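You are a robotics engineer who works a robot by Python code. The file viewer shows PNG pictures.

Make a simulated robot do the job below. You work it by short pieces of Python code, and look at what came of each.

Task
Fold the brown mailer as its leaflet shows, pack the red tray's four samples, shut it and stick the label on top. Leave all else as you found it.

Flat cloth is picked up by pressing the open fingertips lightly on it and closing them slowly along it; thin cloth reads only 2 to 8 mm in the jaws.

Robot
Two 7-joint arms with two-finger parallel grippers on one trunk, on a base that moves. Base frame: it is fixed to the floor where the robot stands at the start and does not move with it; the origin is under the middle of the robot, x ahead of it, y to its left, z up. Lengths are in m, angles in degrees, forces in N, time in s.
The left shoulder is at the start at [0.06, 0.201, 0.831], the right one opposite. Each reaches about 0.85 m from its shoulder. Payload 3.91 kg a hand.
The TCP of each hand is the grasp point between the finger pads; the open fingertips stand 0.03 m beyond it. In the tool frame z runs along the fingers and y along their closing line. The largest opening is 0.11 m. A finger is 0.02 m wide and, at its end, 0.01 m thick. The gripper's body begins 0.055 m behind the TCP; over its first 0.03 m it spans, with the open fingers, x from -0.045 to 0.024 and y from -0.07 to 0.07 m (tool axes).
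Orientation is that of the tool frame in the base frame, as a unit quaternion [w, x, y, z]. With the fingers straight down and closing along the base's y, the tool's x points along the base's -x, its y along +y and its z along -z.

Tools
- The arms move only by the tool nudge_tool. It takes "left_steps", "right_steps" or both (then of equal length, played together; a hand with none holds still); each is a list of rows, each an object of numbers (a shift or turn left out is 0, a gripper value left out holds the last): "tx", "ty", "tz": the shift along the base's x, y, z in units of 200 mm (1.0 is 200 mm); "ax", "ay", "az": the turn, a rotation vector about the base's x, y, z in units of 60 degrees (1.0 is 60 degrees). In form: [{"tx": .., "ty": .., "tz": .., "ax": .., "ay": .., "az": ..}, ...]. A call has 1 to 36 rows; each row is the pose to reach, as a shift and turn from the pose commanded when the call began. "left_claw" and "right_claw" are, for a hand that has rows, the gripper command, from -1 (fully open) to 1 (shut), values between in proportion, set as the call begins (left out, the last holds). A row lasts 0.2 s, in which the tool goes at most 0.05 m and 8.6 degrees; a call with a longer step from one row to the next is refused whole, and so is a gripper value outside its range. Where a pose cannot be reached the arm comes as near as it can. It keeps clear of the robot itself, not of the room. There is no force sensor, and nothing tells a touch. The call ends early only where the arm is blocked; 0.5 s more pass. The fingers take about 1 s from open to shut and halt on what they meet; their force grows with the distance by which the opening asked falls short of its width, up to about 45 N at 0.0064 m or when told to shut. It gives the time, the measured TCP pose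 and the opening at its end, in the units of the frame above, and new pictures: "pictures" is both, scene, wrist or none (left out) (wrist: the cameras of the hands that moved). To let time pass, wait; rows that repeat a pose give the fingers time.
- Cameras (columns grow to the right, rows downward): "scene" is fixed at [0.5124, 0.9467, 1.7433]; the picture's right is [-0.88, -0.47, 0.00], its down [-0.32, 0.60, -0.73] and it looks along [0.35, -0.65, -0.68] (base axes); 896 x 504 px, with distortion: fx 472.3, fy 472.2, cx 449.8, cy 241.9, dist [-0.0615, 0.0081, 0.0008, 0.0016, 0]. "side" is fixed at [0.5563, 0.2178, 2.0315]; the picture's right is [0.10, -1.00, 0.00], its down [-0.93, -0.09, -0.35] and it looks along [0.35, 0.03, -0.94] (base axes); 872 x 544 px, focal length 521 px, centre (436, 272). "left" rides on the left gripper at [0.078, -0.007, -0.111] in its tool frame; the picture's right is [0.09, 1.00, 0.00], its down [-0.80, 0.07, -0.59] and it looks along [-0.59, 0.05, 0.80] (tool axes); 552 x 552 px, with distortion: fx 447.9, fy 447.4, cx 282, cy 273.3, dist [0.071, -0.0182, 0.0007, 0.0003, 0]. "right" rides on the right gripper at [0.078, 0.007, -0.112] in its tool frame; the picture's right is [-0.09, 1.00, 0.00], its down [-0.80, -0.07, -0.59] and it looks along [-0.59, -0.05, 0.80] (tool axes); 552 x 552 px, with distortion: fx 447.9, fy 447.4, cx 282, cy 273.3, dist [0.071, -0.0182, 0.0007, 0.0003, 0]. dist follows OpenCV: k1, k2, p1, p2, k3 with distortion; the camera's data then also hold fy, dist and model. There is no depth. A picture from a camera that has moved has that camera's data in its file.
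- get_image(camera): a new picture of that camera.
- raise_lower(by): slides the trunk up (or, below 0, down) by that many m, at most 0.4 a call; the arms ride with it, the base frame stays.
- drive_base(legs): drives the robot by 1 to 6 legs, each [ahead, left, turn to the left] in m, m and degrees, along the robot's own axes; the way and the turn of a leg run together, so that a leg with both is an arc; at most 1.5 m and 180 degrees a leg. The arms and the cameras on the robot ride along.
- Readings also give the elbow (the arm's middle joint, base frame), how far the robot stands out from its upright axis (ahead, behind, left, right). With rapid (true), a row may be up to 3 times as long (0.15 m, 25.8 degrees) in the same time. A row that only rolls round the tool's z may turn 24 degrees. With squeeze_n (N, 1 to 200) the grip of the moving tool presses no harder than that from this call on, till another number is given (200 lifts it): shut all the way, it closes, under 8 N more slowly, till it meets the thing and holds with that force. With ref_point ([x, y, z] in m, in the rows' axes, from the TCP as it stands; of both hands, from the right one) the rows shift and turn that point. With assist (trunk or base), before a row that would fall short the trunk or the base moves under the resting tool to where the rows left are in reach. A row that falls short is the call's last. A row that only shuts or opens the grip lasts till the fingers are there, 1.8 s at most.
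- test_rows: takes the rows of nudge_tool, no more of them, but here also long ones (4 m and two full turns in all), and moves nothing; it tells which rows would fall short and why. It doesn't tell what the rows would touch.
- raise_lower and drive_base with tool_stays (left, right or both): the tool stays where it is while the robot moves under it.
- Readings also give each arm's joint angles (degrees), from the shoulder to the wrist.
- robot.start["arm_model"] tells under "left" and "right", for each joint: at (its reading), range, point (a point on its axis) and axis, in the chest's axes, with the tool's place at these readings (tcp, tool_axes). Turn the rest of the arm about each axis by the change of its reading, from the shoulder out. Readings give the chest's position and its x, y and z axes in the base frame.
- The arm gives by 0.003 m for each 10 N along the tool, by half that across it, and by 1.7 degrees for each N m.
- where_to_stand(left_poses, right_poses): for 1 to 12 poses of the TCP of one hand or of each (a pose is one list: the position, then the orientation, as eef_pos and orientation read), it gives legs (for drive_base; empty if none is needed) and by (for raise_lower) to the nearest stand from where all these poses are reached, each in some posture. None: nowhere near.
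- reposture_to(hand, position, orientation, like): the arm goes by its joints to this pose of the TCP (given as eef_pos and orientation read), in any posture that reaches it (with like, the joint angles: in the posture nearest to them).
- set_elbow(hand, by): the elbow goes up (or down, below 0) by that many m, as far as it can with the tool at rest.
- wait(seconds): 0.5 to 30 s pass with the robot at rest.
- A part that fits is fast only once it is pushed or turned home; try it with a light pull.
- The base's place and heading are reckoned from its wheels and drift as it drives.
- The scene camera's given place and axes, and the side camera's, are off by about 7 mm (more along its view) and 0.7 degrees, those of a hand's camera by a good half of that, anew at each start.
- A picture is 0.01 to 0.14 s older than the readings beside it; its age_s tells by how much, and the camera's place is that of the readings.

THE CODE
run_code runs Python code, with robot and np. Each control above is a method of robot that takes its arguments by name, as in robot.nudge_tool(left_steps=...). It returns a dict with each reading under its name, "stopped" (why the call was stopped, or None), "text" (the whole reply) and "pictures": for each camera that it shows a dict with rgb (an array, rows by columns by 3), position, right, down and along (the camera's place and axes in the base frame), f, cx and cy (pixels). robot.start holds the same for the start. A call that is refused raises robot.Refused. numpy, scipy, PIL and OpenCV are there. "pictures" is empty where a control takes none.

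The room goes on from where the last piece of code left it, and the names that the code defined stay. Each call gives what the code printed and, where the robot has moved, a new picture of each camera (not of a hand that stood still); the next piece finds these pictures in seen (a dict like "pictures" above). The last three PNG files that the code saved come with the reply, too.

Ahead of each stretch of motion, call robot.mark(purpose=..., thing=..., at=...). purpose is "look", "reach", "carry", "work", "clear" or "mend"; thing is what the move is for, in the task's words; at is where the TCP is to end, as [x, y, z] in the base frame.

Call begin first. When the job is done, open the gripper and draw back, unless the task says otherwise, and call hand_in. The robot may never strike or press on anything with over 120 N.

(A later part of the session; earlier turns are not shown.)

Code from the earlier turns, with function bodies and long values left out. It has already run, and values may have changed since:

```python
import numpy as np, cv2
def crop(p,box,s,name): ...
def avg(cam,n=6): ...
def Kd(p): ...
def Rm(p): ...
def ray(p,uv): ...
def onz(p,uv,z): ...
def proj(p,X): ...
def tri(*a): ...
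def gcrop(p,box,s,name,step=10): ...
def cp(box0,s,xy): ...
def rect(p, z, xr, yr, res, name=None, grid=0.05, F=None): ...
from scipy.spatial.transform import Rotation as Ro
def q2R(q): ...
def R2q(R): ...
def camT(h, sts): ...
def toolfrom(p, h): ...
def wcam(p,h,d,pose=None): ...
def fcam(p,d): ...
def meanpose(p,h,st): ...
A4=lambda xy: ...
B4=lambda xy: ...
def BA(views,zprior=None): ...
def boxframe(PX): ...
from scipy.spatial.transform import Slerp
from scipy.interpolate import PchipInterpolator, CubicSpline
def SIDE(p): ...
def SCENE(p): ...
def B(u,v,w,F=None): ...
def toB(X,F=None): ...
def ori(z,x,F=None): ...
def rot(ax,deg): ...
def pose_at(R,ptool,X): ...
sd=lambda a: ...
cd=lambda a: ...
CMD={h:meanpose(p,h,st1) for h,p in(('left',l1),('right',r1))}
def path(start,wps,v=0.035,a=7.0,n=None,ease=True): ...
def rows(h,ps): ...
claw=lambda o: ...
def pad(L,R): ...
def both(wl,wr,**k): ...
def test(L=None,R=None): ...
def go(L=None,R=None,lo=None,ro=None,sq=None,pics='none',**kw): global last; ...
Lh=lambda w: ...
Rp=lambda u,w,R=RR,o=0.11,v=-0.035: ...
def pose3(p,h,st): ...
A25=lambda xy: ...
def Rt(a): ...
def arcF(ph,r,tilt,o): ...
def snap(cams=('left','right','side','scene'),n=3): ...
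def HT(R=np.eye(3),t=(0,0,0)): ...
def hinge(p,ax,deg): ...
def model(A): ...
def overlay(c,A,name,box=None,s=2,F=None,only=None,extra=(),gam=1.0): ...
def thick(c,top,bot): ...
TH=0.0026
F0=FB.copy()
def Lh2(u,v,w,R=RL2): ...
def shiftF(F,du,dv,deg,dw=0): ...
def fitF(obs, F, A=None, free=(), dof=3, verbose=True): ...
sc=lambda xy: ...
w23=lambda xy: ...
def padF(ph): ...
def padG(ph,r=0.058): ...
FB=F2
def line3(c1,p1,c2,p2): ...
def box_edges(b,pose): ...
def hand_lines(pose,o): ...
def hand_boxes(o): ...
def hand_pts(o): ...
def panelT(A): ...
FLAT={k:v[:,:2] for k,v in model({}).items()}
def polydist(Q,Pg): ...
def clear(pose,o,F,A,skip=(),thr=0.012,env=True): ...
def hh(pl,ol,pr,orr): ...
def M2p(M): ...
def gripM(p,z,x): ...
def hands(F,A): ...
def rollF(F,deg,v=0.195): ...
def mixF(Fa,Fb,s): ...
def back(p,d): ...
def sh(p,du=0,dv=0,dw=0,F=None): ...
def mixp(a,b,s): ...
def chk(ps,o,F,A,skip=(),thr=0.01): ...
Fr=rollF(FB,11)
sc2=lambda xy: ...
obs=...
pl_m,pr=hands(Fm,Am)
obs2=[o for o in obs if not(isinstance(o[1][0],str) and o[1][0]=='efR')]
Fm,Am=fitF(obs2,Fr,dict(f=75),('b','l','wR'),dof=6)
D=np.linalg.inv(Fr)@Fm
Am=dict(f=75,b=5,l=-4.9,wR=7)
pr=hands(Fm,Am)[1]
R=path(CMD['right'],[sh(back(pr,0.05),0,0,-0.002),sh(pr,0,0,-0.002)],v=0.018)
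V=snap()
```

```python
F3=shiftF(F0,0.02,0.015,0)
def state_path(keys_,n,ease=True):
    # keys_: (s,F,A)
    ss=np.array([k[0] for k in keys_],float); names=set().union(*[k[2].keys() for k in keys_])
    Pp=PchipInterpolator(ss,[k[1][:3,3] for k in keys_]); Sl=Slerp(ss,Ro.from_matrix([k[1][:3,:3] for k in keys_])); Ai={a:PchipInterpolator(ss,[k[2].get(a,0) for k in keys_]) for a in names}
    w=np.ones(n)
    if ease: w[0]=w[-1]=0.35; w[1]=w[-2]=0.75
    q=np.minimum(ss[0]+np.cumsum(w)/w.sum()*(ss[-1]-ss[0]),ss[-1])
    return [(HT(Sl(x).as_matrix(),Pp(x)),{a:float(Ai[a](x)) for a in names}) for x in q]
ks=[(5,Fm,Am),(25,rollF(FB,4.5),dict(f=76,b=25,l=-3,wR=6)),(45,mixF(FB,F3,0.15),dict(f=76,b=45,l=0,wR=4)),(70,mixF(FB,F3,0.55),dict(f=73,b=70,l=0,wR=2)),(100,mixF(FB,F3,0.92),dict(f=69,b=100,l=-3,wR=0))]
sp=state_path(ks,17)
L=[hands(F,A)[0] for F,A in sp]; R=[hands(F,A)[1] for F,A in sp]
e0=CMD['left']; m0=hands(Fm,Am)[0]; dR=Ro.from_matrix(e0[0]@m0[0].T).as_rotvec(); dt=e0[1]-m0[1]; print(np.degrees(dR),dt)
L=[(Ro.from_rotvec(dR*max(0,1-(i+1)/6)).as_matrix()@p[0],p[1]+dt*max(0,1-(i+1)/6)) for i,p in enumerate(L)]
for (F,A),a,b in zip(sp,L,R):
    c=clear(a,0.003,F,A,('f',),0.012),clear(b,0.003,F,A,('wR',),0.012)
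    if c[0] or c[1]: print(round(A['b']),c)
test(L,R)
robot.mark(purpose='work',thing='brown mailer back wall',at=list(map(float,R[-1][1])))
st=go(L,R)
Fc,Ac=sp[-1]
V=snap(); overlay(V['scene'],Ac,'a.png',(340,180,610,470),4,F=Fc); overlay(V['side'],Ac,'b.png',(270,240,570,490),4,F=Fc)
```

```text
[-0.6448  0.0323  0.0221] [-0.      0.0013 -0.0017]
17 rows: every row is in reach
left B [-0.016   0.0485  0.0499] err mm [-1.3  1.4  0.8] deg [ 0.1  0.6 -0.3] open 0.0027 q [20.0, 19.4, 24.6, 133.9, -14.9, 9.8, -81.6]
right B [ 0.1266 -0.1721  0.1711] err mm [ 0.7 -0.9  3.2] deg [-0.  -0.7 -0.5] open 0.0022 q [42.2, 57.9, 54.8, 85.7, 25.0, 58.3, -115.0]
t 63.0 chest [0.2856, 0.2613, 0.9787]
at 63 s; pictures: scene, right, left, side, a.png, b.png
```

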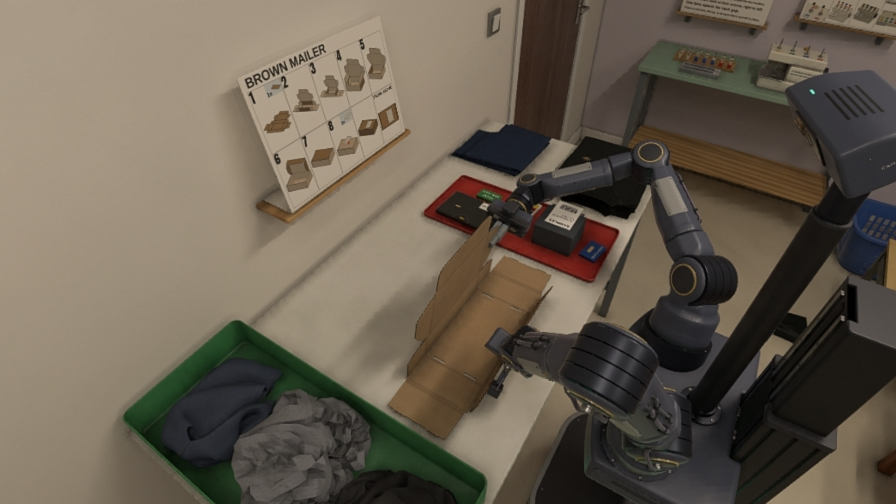

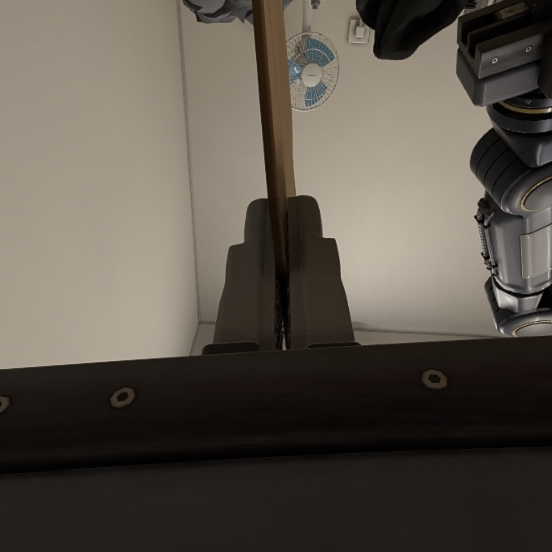

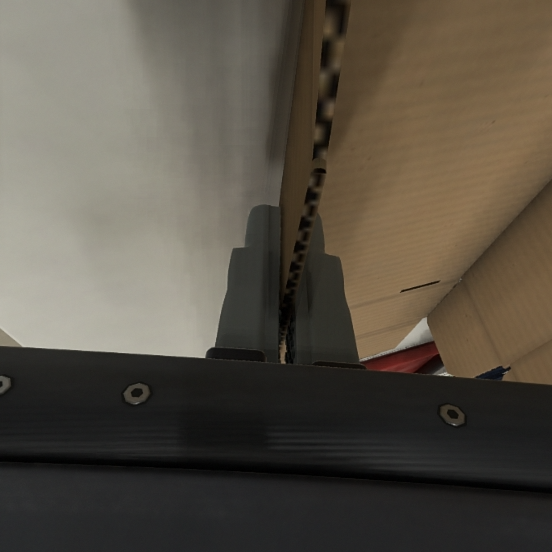

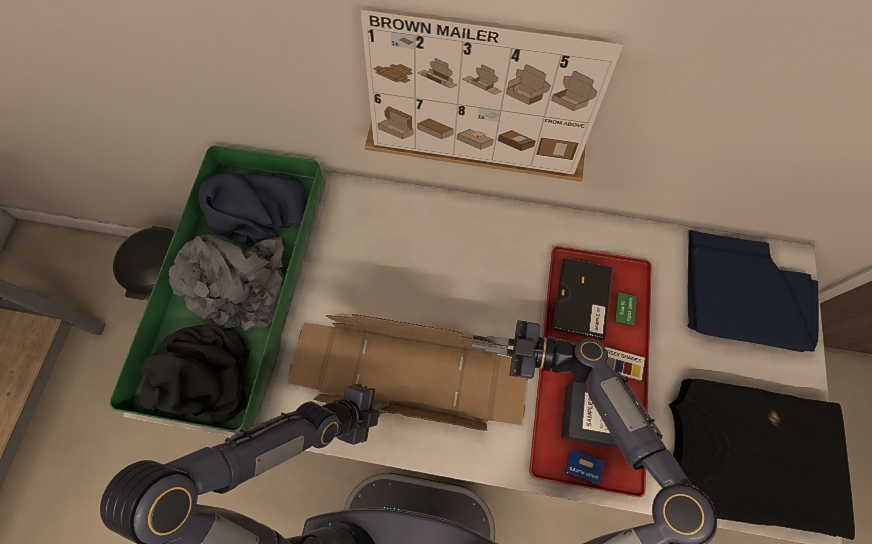

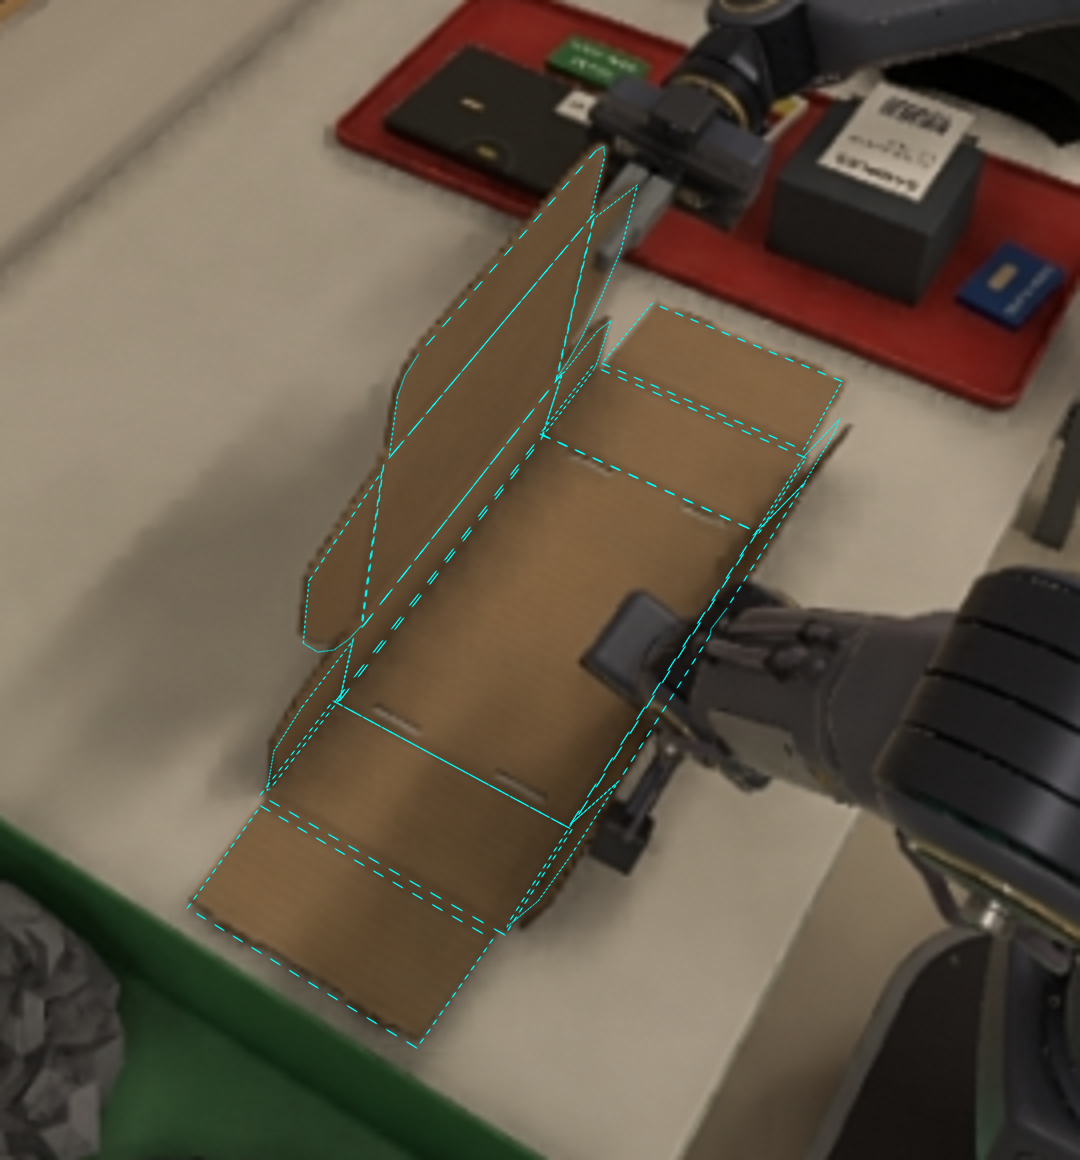

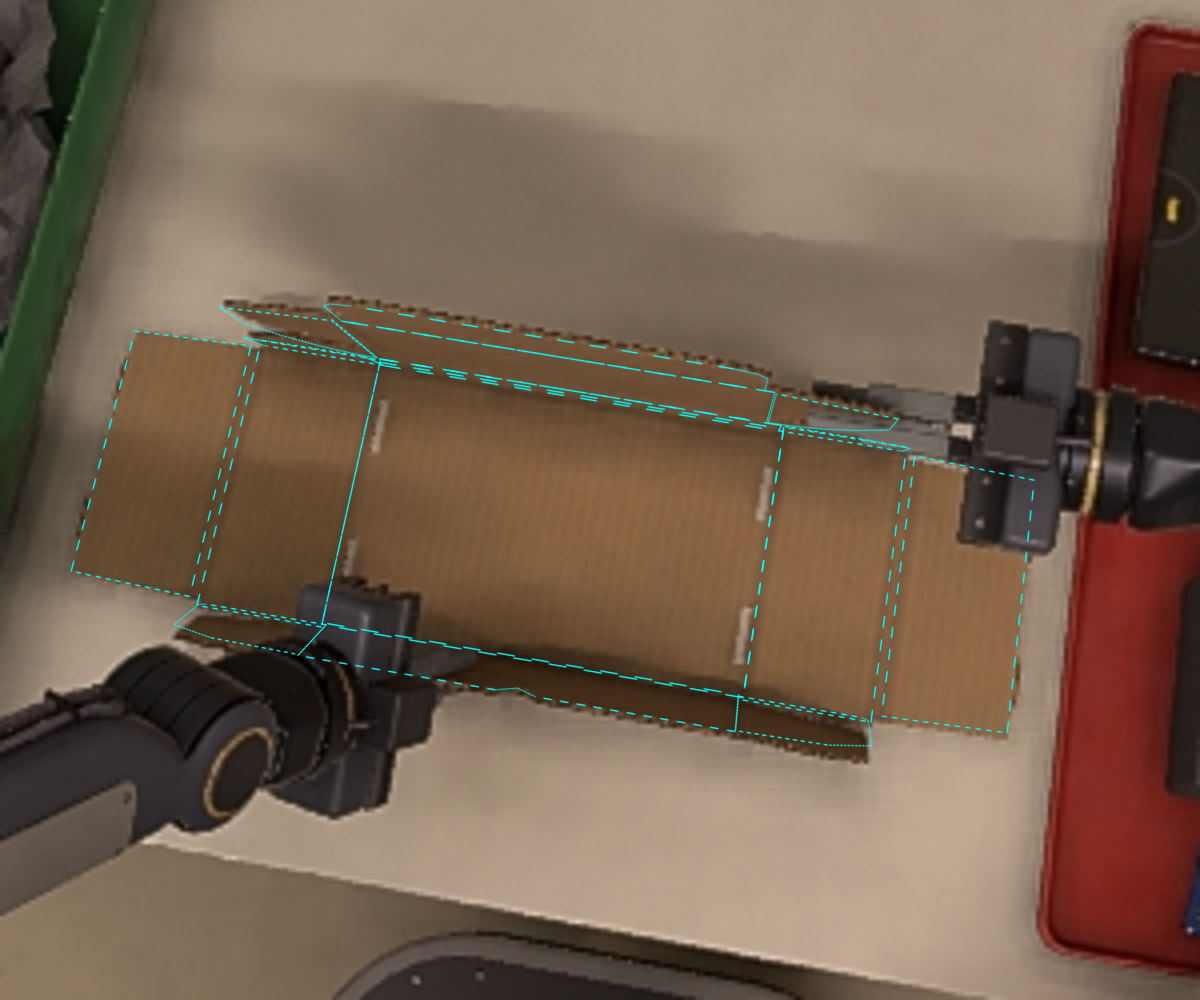

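```python
HW=0.0
def panelT(A):
    g=lambda k:A.get(k,0); w=HW; T={'base':np.eye(4)}
    T['f']=hinge((-.079,0,w),(0,1,0),g('f')); T['b']=hinge((.079,0,w),(0,-1,0),g('b')); T['l']=T['b']@hinge((.152,0,w),(0,-1,0),g('l')); T['t']=T['l']@hinge((.305,0,w),(0,-1,0),g('t'))
    for s,n in((1,'L'),(-1,'R')):
        T['ef'+n]=T['f']@hinge((0,s*.1207,w),(s,0,0),g('ef'+n)); T['eb'+n]=T['b']@hinge((0,s*.1207,w),(s,0,0),g('eb'+n))
        T['s'+n]=hinge((0,s*.1235,w),(s,0,0),g('s'+n)); T['i'+n]=T['s'+n]@hinge((0,s*.1975,w),(s,0,0),g('i'+n)/2)@hinge((0,s*.203,w),(s,0,0),g('i'+n)/2)
        T['w'+n]=T['l']@hinge((0,s*.112,w),(s,0,0),g('w'+n))
    return T
def model(A):
    T=panelT(A); return {k:np.c_[v,np.zeros(len(v))]@T[k][:3,:3].T+T[k][:3,3] for k,v in FLAT.items()}
def handsB(Fa,Aa): return hands(Fa,Aa)
def blend(h,ps,m0,n=4):
    e0=CMD[h]; dR=Ro.from_matrix(e0[0]@m0[0].T).as_rotvec(); dt=e0[1]-m0[1]
    return [(Ro.from_rotvec(dR*max(0,1-(i+1)/n)).as_matrix()@p[0],p[1]+dt*max(0,1-(i+1)/n)) for i,p in enumerate(ps)]
# left grip re-expressed for the hinge on the inner face
GL=np.linalg.inv(Fc@panelT(Ac)['f'])@HT(*CMD['left'])
sp=state_path([(100,Fc,Ac),(132,F3,dict(f=68,b=132,l=-9,wR=-3))],7)
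L=[hands(F,A)[0] for F,A in sp]; R=blend('right',[hands(F,A)[1] for F,A in sp],hands(Fc,Ac)[1])
for (F,A),a,b in zip(sp,L,R):
    c=clear(a,0.003,F,A,('f',),0.015),clear(b,0.003,F,A,('wR',),0.015)
    if c[0] or c[1]: print(round(A['b']),c)
test(L,R)
st=go(L,R)
Fc,Ac=sp[-1]
V=snap(('scene','side','left'),2); overlay(V['scene'],Ac,'a.png',(340,180,610,470),4,F=Fc); overlay(V['left'],Ac,'b.png',(0,0,552,380),2.3,F=Fc)
```

```text
7 rows: every row is in reach
left B [-0.0097  0.0472  0.0513] err mm [-1.6  0.3  2.5] deg [-0.2  0.6  0.3] open 0.0027 q [19.8, 20.2, 24.2, 133.2, -15.4, 8.8, -81.7]
right B [ 0.0582 -0.1665  0.1399] err mm [0.3 0.9 1.4] deg [ 0.2 -1.1 -0.4] open 0.0022 q [54.1, 60.3, 62.6, 101.8, 17.8, 49.4, -142.5]
t 64.8 chest [0.2852, 0.2611, 0.9788]
at 65 s; pictures: scene, right, left, side, a.png, b.png
```

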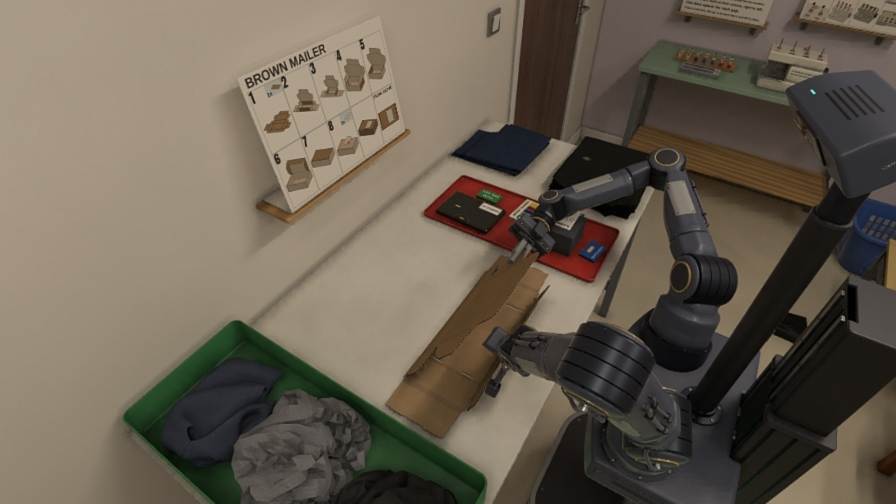

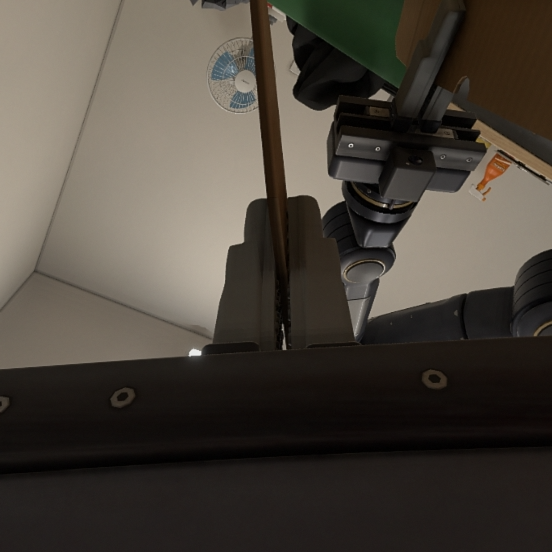

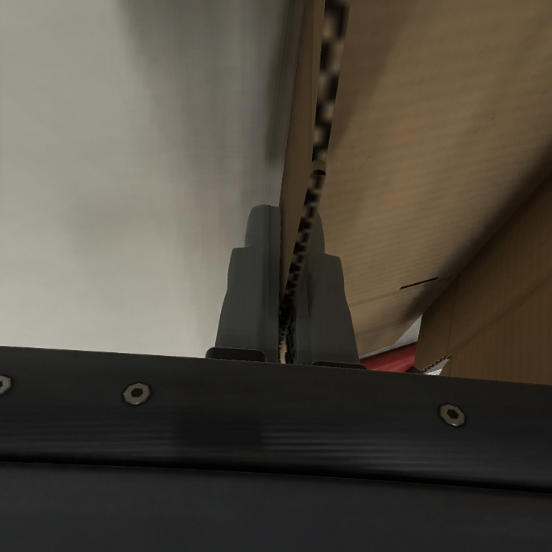

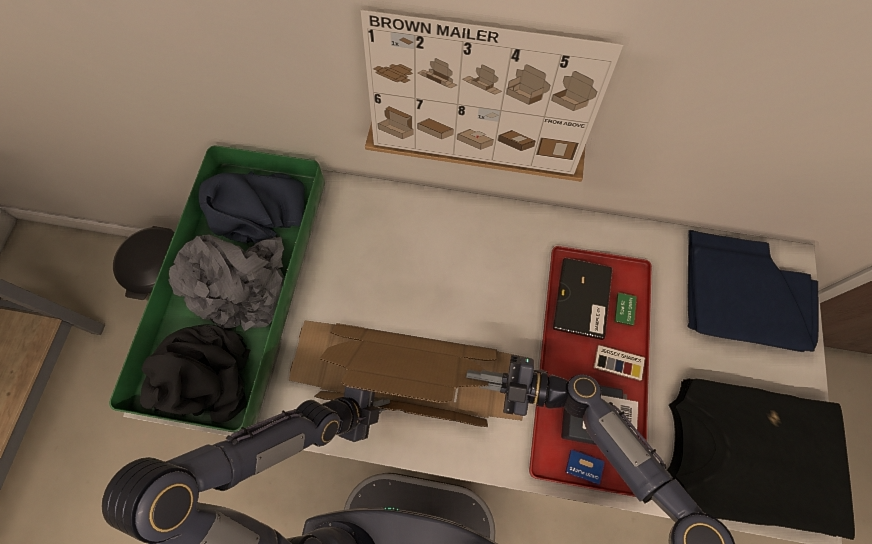

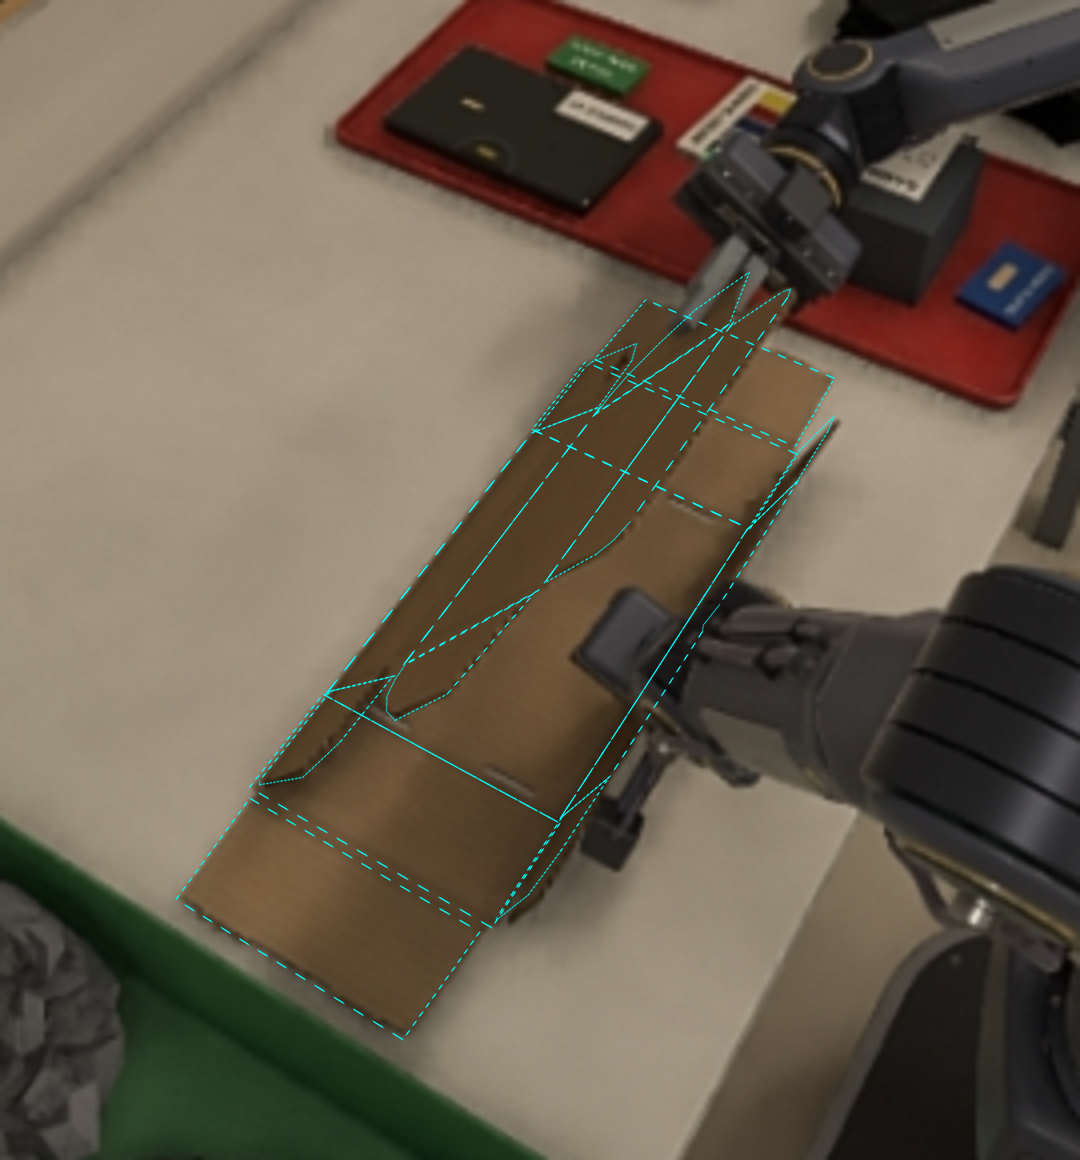

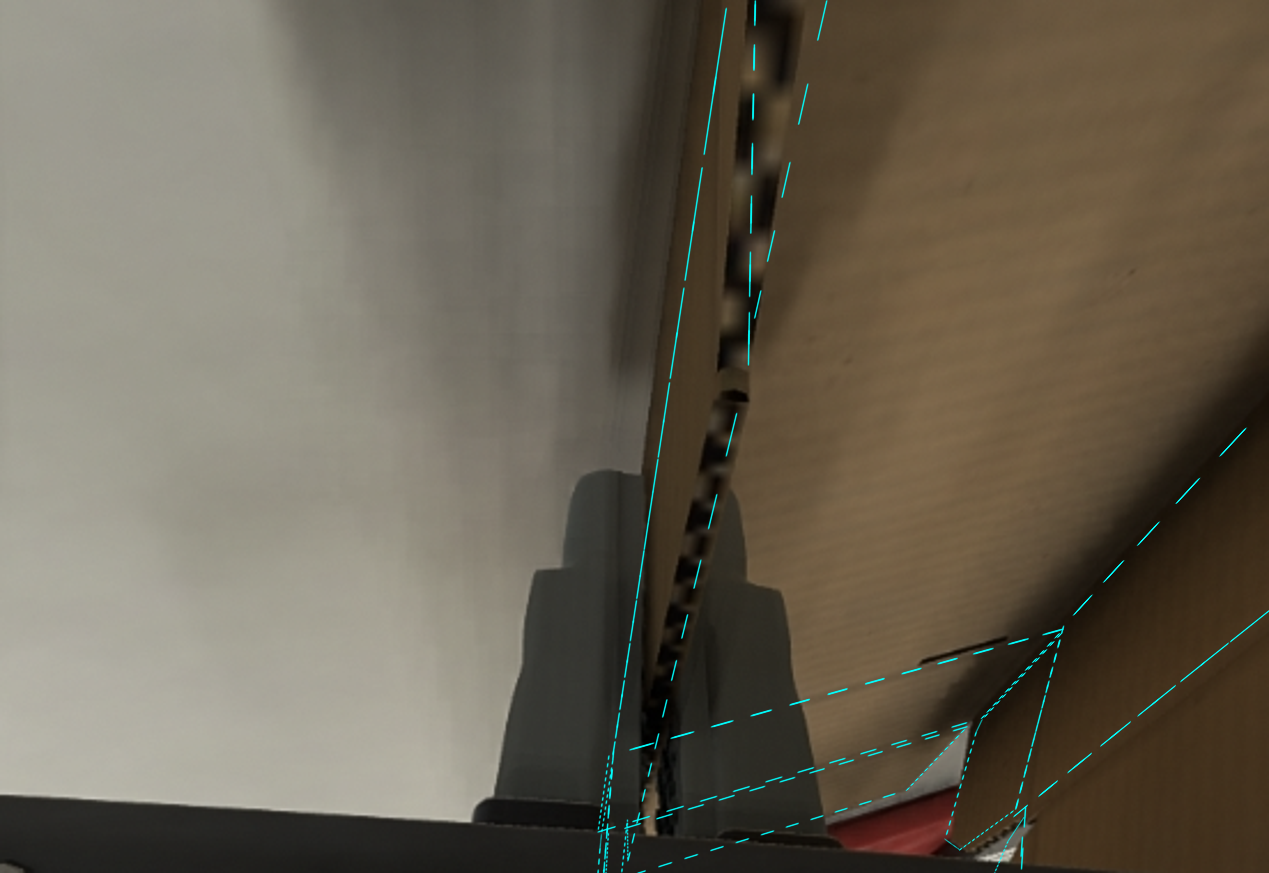

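```python
sp=state_path([(0,Fc,Ac),(1,F3,dict(f=68,b=100,l=-4,wR=0)),(2,F3,dict(f=68,b=67,l=0,wR=0))],11)
R=[hands(F,A)[1] for F,A in sp]; test(None,R)
robot.mark(purpose='work',thing='brown mailer back wall',at=list(map(float,R[-1][1])))
st=go(None,R)
Fc,Ac=sp[-1]
p=CMD['right']; robot.mark(purpose='clear',thing='brown mailer lid wing',at=list(map(float,back(p,0.07)[1])))
R=[back(p,d) for d in(0.0003,0.0006,0.002,0.012,0.032,0.055,0.068)]
st=go(None,R,ro=0.03)
V=snap(); overlay(V['scene'],Ac,'a.png',(340,180,610,470),4,F=Fc); overlay(V['side'],Ac,'b.png',(270,240,570,490),4,F=Fc); overlay(V['left'],Ac,'c.png',(0,0,552,380),2.3,F=Fc)
```

```text
11 rows: every row is in reach
left B [-0.009   0.0481  0.0494] err mm [-0.9  1.2  0.6] deg [-0.   0.2  0.1] open 0.0027 q [19.5, 20.0, 23.9, 133.4, -15.6, 8.4, -81.7]
right B [ 0.2245 -0.1772  0.158 ] err mm [-0.1  0.7  1.1] deg [-0.3 -0.1 -0.2] open 0.0021 q [25.5, 68.2, 43.6, 52.8, 25.8, 75.6, -80.1]
t 67.5 chest [0.2849, 0.2612, 0.9807]
left B [-0.0086  0.0472  0.0511] err mm [-0.5  0.3  2.3] deg [-0.   0.2 -0.4] open 0.0027 q [19.9, 20.2, 24.4, 133.4, -15.6, 8.5, -82.1]
right B [ 0.2222 -0.2458  0.162 ] err mm [-0.6 -0.2 -0.4] deg [-0.3 -0.1 -0.2] open 0.0299 q [29.1, 68.1, 43.0, 45.7, 25.0, 85.4, -78.7]
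t 69.8 chest [0.2849, 0.261, 0.9807]
at 70 s; pictures: scene, right, side, a.png, b.png, c.png
```

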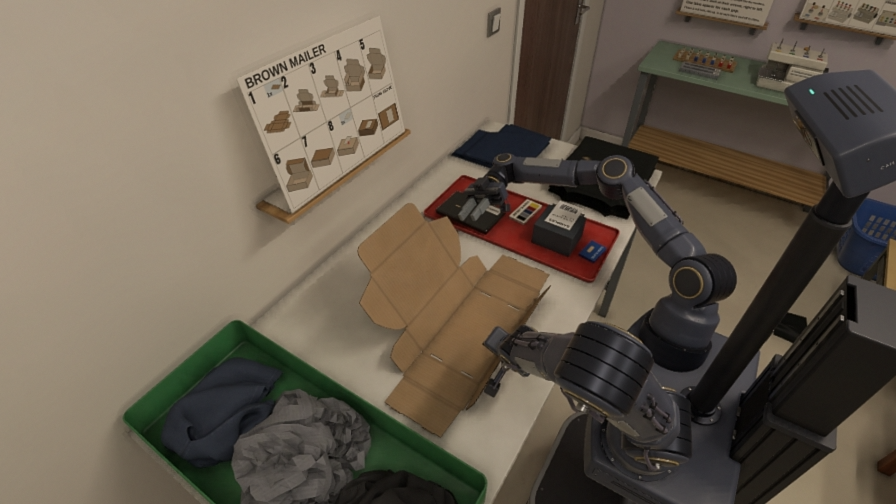

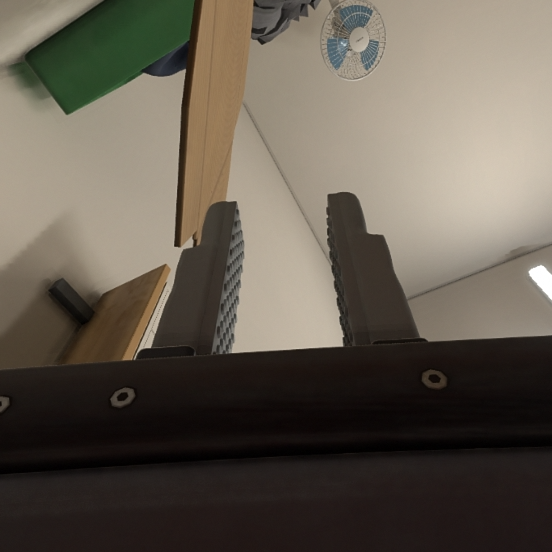

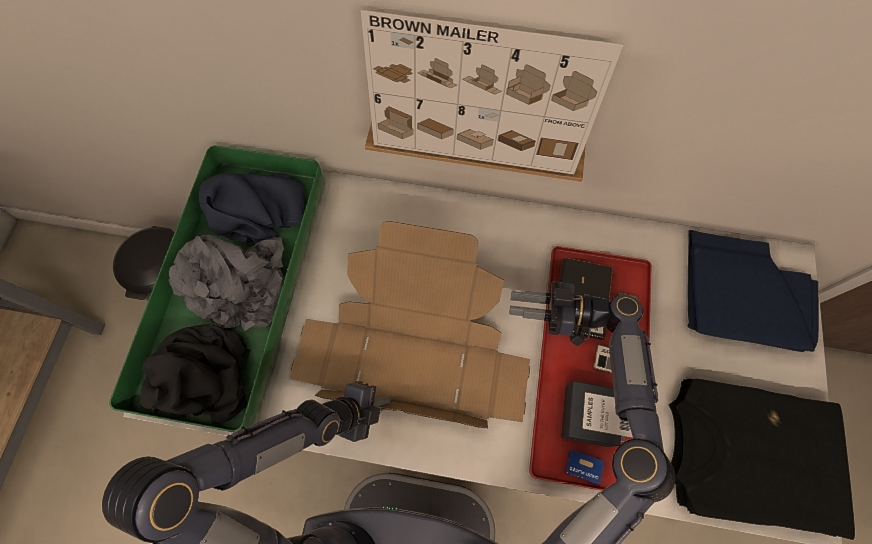

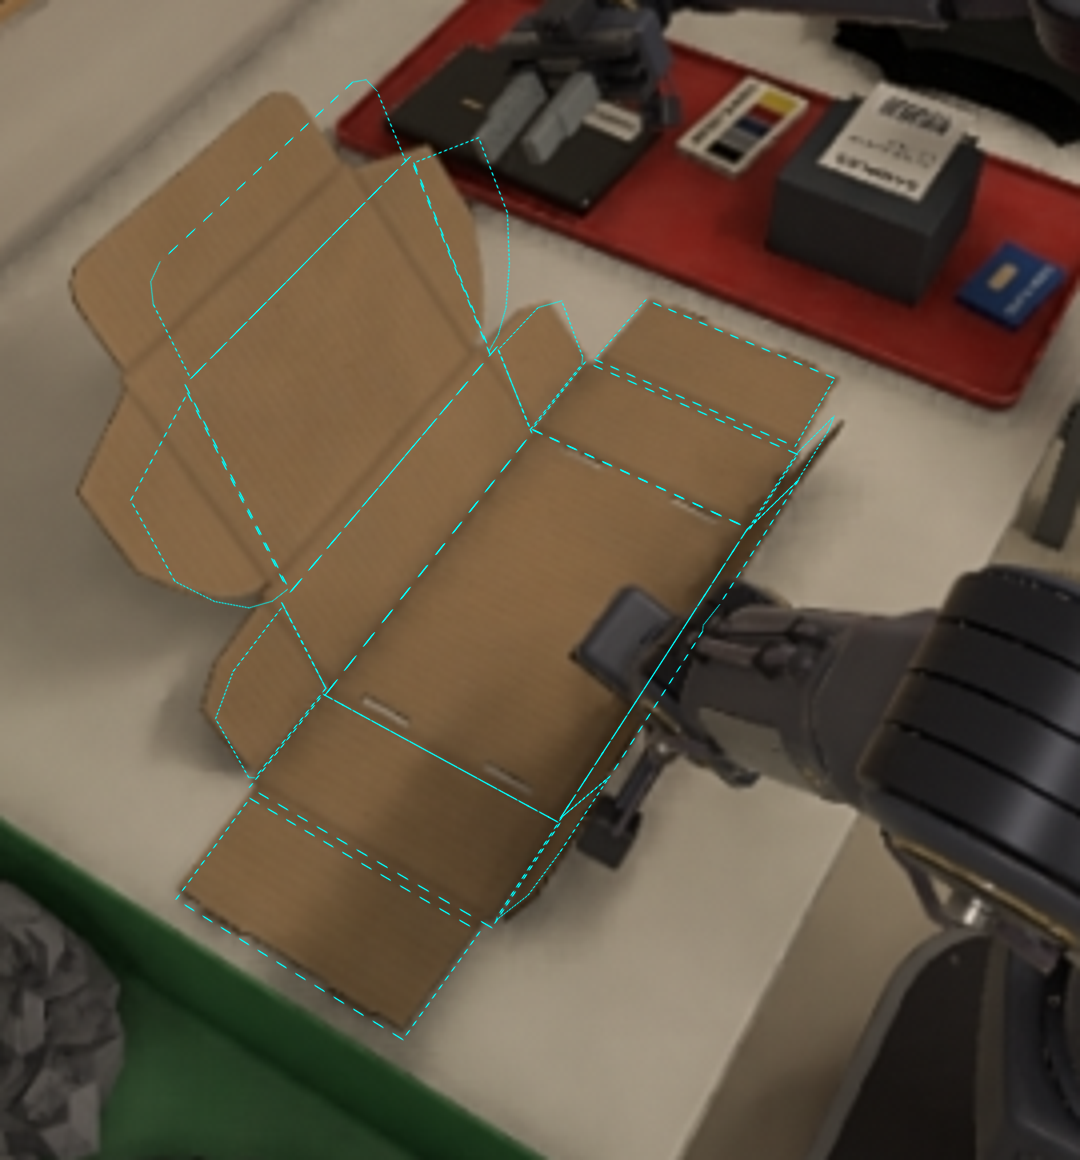

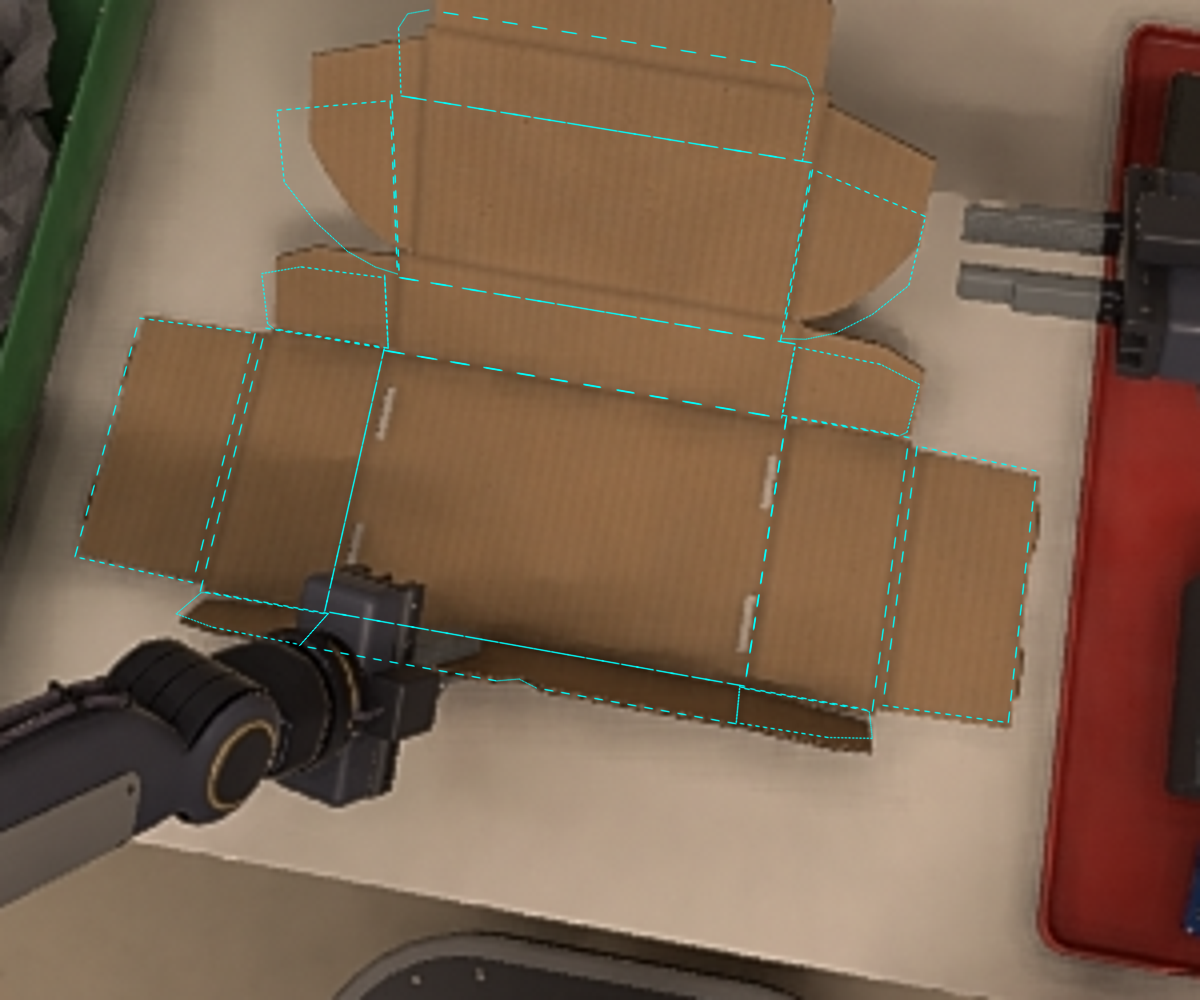

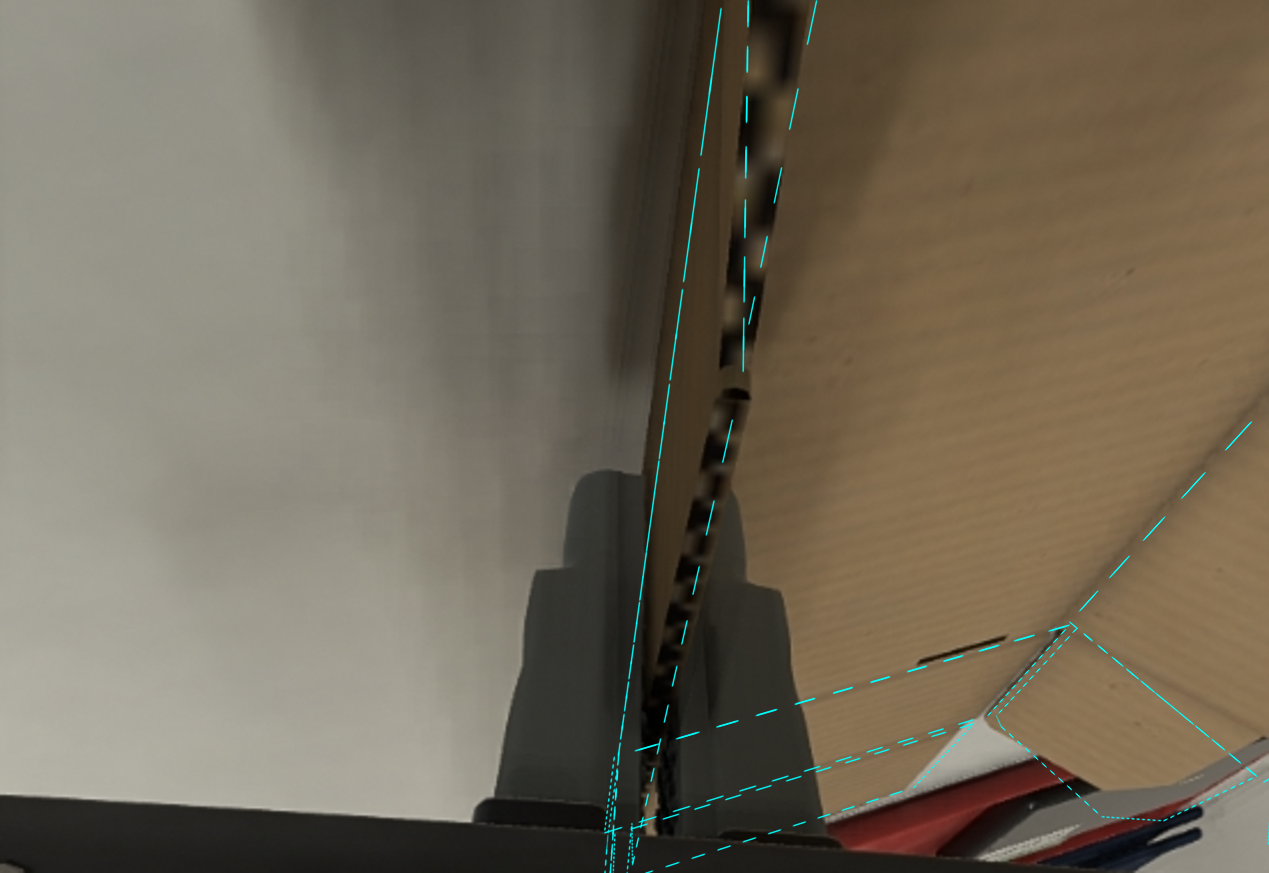

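```python
s4=lambda xy:cp((270,240),4,xy); c4=lambda xy:cp((340,180),4,xy)
obs=[(V['side'],p,s4(xy),0.5) for p,xy in [(('wR',5),(936,159)),(('wL',5),(312,54)),(('ebR',3),(925,371)),(('ebL',3),(276,257)),((.0584,-.1171,0),(772,456)),((.0254,-.1171,0),(766,509)),((-.0584,-.1171,0),(743,652)),((.0584,.1171,0),(391,388)),((.0254,.1171,0),(381,440)),(('iR',1),(1010,725)),(('iR',2),(1039,474)),(('iL',1),(77,555)),(('iL',2),(141,316)),(('efR',3),(872,752)),(('efL',3),(179,619))]]
obs+=[(V['scene'],p,c4(xy),0.5) for p,xy in [(('wR',5),(430,145)),(('wL',5),(77,491)),(('ebL',3),(202,706)),(('ebR',3),(551,306)),((.0584,.1171,0),(364,701)),((.0254,.1171,0),(409,723)),(('iR',1),(837,378)),(('iL',1),(403,1034)),(('iL',2),(177,894)),(('efR',3),(842,421))]]
FB,A=fitF(obs,F3,dict(f=68,b=56,l=-4),('b','l','efR','efL','ebR','ebL'))
def press_pose(F,A,panel,pt,R,o,gap=0.0,margin=0.0):
    """hand pose with orientation R whose fingertip centre is over pt (flat coords) and whose fingers just touch the panel's outer face"""
    M=F@panelT(A)[panel]; n=-M[:3,2]; X=M[:3,:3]@np.array([pt[0],pt[1],-TH])+M[:3,3]
    t=X-R@np.array([0,0,0.025]); H=hand_pts(o); Q=np.vstack([H[k] for k in('tipp','tipm','finp','finm')])@R.T+t
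    G=np.linalg.inv(M); Y=Q@G[:3,:3].T+G[:3,3]; ins=polydist(Y[:,:2],FLAT[panel])<=margin
    pen=(Y[ins,2]+TH).max(); return (R,t+n*(pen+gap))
def upori(up,x,F=None): return ori(-np.array(up,float),x,F)
def ear_path(F,A,panel,ups,emax,rad=0.053,ht=0.028,xdir=(-1,0,0),e0=0):
    su=1 if panel[1]=='b' else -1; sv=1 if panel[2]=='L' else -1; out=[]
    for e in np.linspace(e0,emax,12):
        up=np.array([np.interp(e,[u[0] for u in ups],[u[1][i] for u in ups]) for i in range(3)])
        A2=dict(A); A2[panel]=e
        out.append((press_pose(F,A2,panel,(su*(0.079+ht),sv*(0.1207+rad)),upori(up,xdir,F),0.0),A2))
    return out
Ab=dict(A,b=60)
eb=ear_path(FB,Ab,'ebR',[(0,(0.3,-0.72,0.62)),(60,(0.1,-0.68,0.72)),(150,(-0.2,-0.5,0.84))],150,ht=0.03)
for p,A2 in eb: print(round(A2['ebR']),toB(p[1]+p[0][:,2]*0.03).round(3),clear(p,0,FB,A2,('ebR',),0.008),hh(CMD['left'],0,p,0))
Af=dict(A,ebR=75)
ef=ear_path(FB,Af,'efR',[(0,(-0.4,-0.4,0.82)),(60,(-0.2,-0.42,0.88)),(150,(-0.1,-0.3,0.95))],150,ht=0.033,e0=-5)
for p,A2 in ef: print(round(A2['efR']),toB(p[1]+p[0][:,2]*0.03).round(3),clear(p,0,FB,A2,('efR',),0.008),hh(CMD['left'],0,p,0))
```

```text
centre in F0 [ 0.019   0.0125 -0.    ] yaw -0.42 {'b': 58.0, 'l': -9.2, 'efR': -3.6, 'efL': -2.5, 'ebR': -4.4, 'ebL': -4.8} res [ 0.1  1.  -0.8  0.6  0.1 -0.  -0.6 -0.4  1.2 -1.  -0.3 -0.3 -0.5 -0.3 -0.  -1.3 -1.2 -0.6  0.3  1.6  0.7  1.2  0.6  0.1  1.6  0.4  0.4 -0.3 -0.4 -0.  -1.7
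 -0.6 -0.1  0.9 -0.5  2.  -0.4 -3.2 -0.8 -0.9  0.2  1.   1.1 -0.1 -0.1  0.5  0.2 -0.2  1.  -0.5]
0 [ 0.109 -0.17   0.013] {'tipm/table': 6} 266
14 [ 0.097 -0.173  0.02 ] {} 260
27 [ 0.085 -0.172  0.027] {} 251
41 [ 0.075 -0.169  0.033] {} 242
55 [ 0.065 -0.162  0.039] {} 230
68 [ 0.056 -0.152  0.044] {} 217
82 [ 0.05  -0.139  0.047] {} 204
95 [ 0.047 -0.127  0.049] {} 191
109 [ 0.047 -0.115  0.049] {} 181
123 [ 0.049 -0.102  0.048] {} 173
136 [ 0.053 -0.09   0.046] {} 164
150 [ 0.061 -0.08   0.041] {} 153
-5 [-0.106 -0.17   0.02 ] {} 184
9 [-0.096 -0.173  0.024] {} 187
23 [-0.085 -0.174  0.028] {} 188
37 [-0.073 -0.171  0.033] {} 186
51 [-0.062 -0.165  0.038] {} 181
65 [-0.052 -0.156  0.042] {} 173
80 [-0.045 -0.143  0.045] {} 160
94 [-0.041 -0.13   0.046] {} 147
108 [-0.039 -0.119  0.047] {} 134
122 [-0.04  -0.106  0.046] {} 121
136 [-0.045 -0.093  0.044] {} 106
150 [-0.053 -0.082  0.041] {} 90
at 70 s; pictures: none, as the robot has not moved
```

```python
eb=ear_path(FB,Ab,'ebR',[(0,(0.3,-0.72,0.62)),(60,(0.1,-0.68,0.72)),(150,(-0.2,-0.5,0.84))],152,ht=0.037,e0=-4)
p0_=eb[0][0]; nb=FB[:3,:3]@np.array([sd(58),0,-cd(58)])
pa=(p0_[0],p0_[1]+nb*0.007); pb=back(pa,0.05)
R=path(CMD['right'],[sh(mixp(CMD['right'],pb,0.55),0,-0.012,0),pb,pa],v=0.03,a=7.5)
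n1=len(R); R+=path(pa,[p for p,_ in eb[1:]],v=0.015,n=11,ease=False)
chk(R[:n1],0.01,FB,A,(),0.005); test(None,R)
robot.mark(purpose='work',thing='brown mailer back right ear',at=list(map(float,R[-1][1])))
st=go(None,R,ro=0,sq=30)
A2=dict(A,b=58,ebR=150)
V=snap(n=2); overlay(V['right'],A2,'a.png',(0,0,552,380),2.3); overlay(V['left'],A2,'b.png',(276,150,552,380),4)
```

```text
row 13 {'tipp/ebR': 5}
  row 14 {'tipp/ebR': 5, 'finp/ebR': 3, 'tipm/table': 2}
26 rows: every row is in reach
left B [-0.0983  0.0529  0.0513] err mm [0.2 1.1 2.5] deg [0.3 0.1 0.2] open 0.0027 q [18.3, 19.9, 22.8, 133.5, -16.0, 8.1, -81.2]
right B [ 0.06   -0.0935  0.0708] err mm [ 0.1 -0.3 -1.1] deg [ 0.2 -0.1 -0.2] open 0.0001 q [-7.1, 41.7, 6.9, 92.6, 6.2, 32.0, 8.3]
t 76.1 chest [0.2847, 0.2616, 0.9807]
at 76 s; pictures: scene, right, side, a.png, b.png
```

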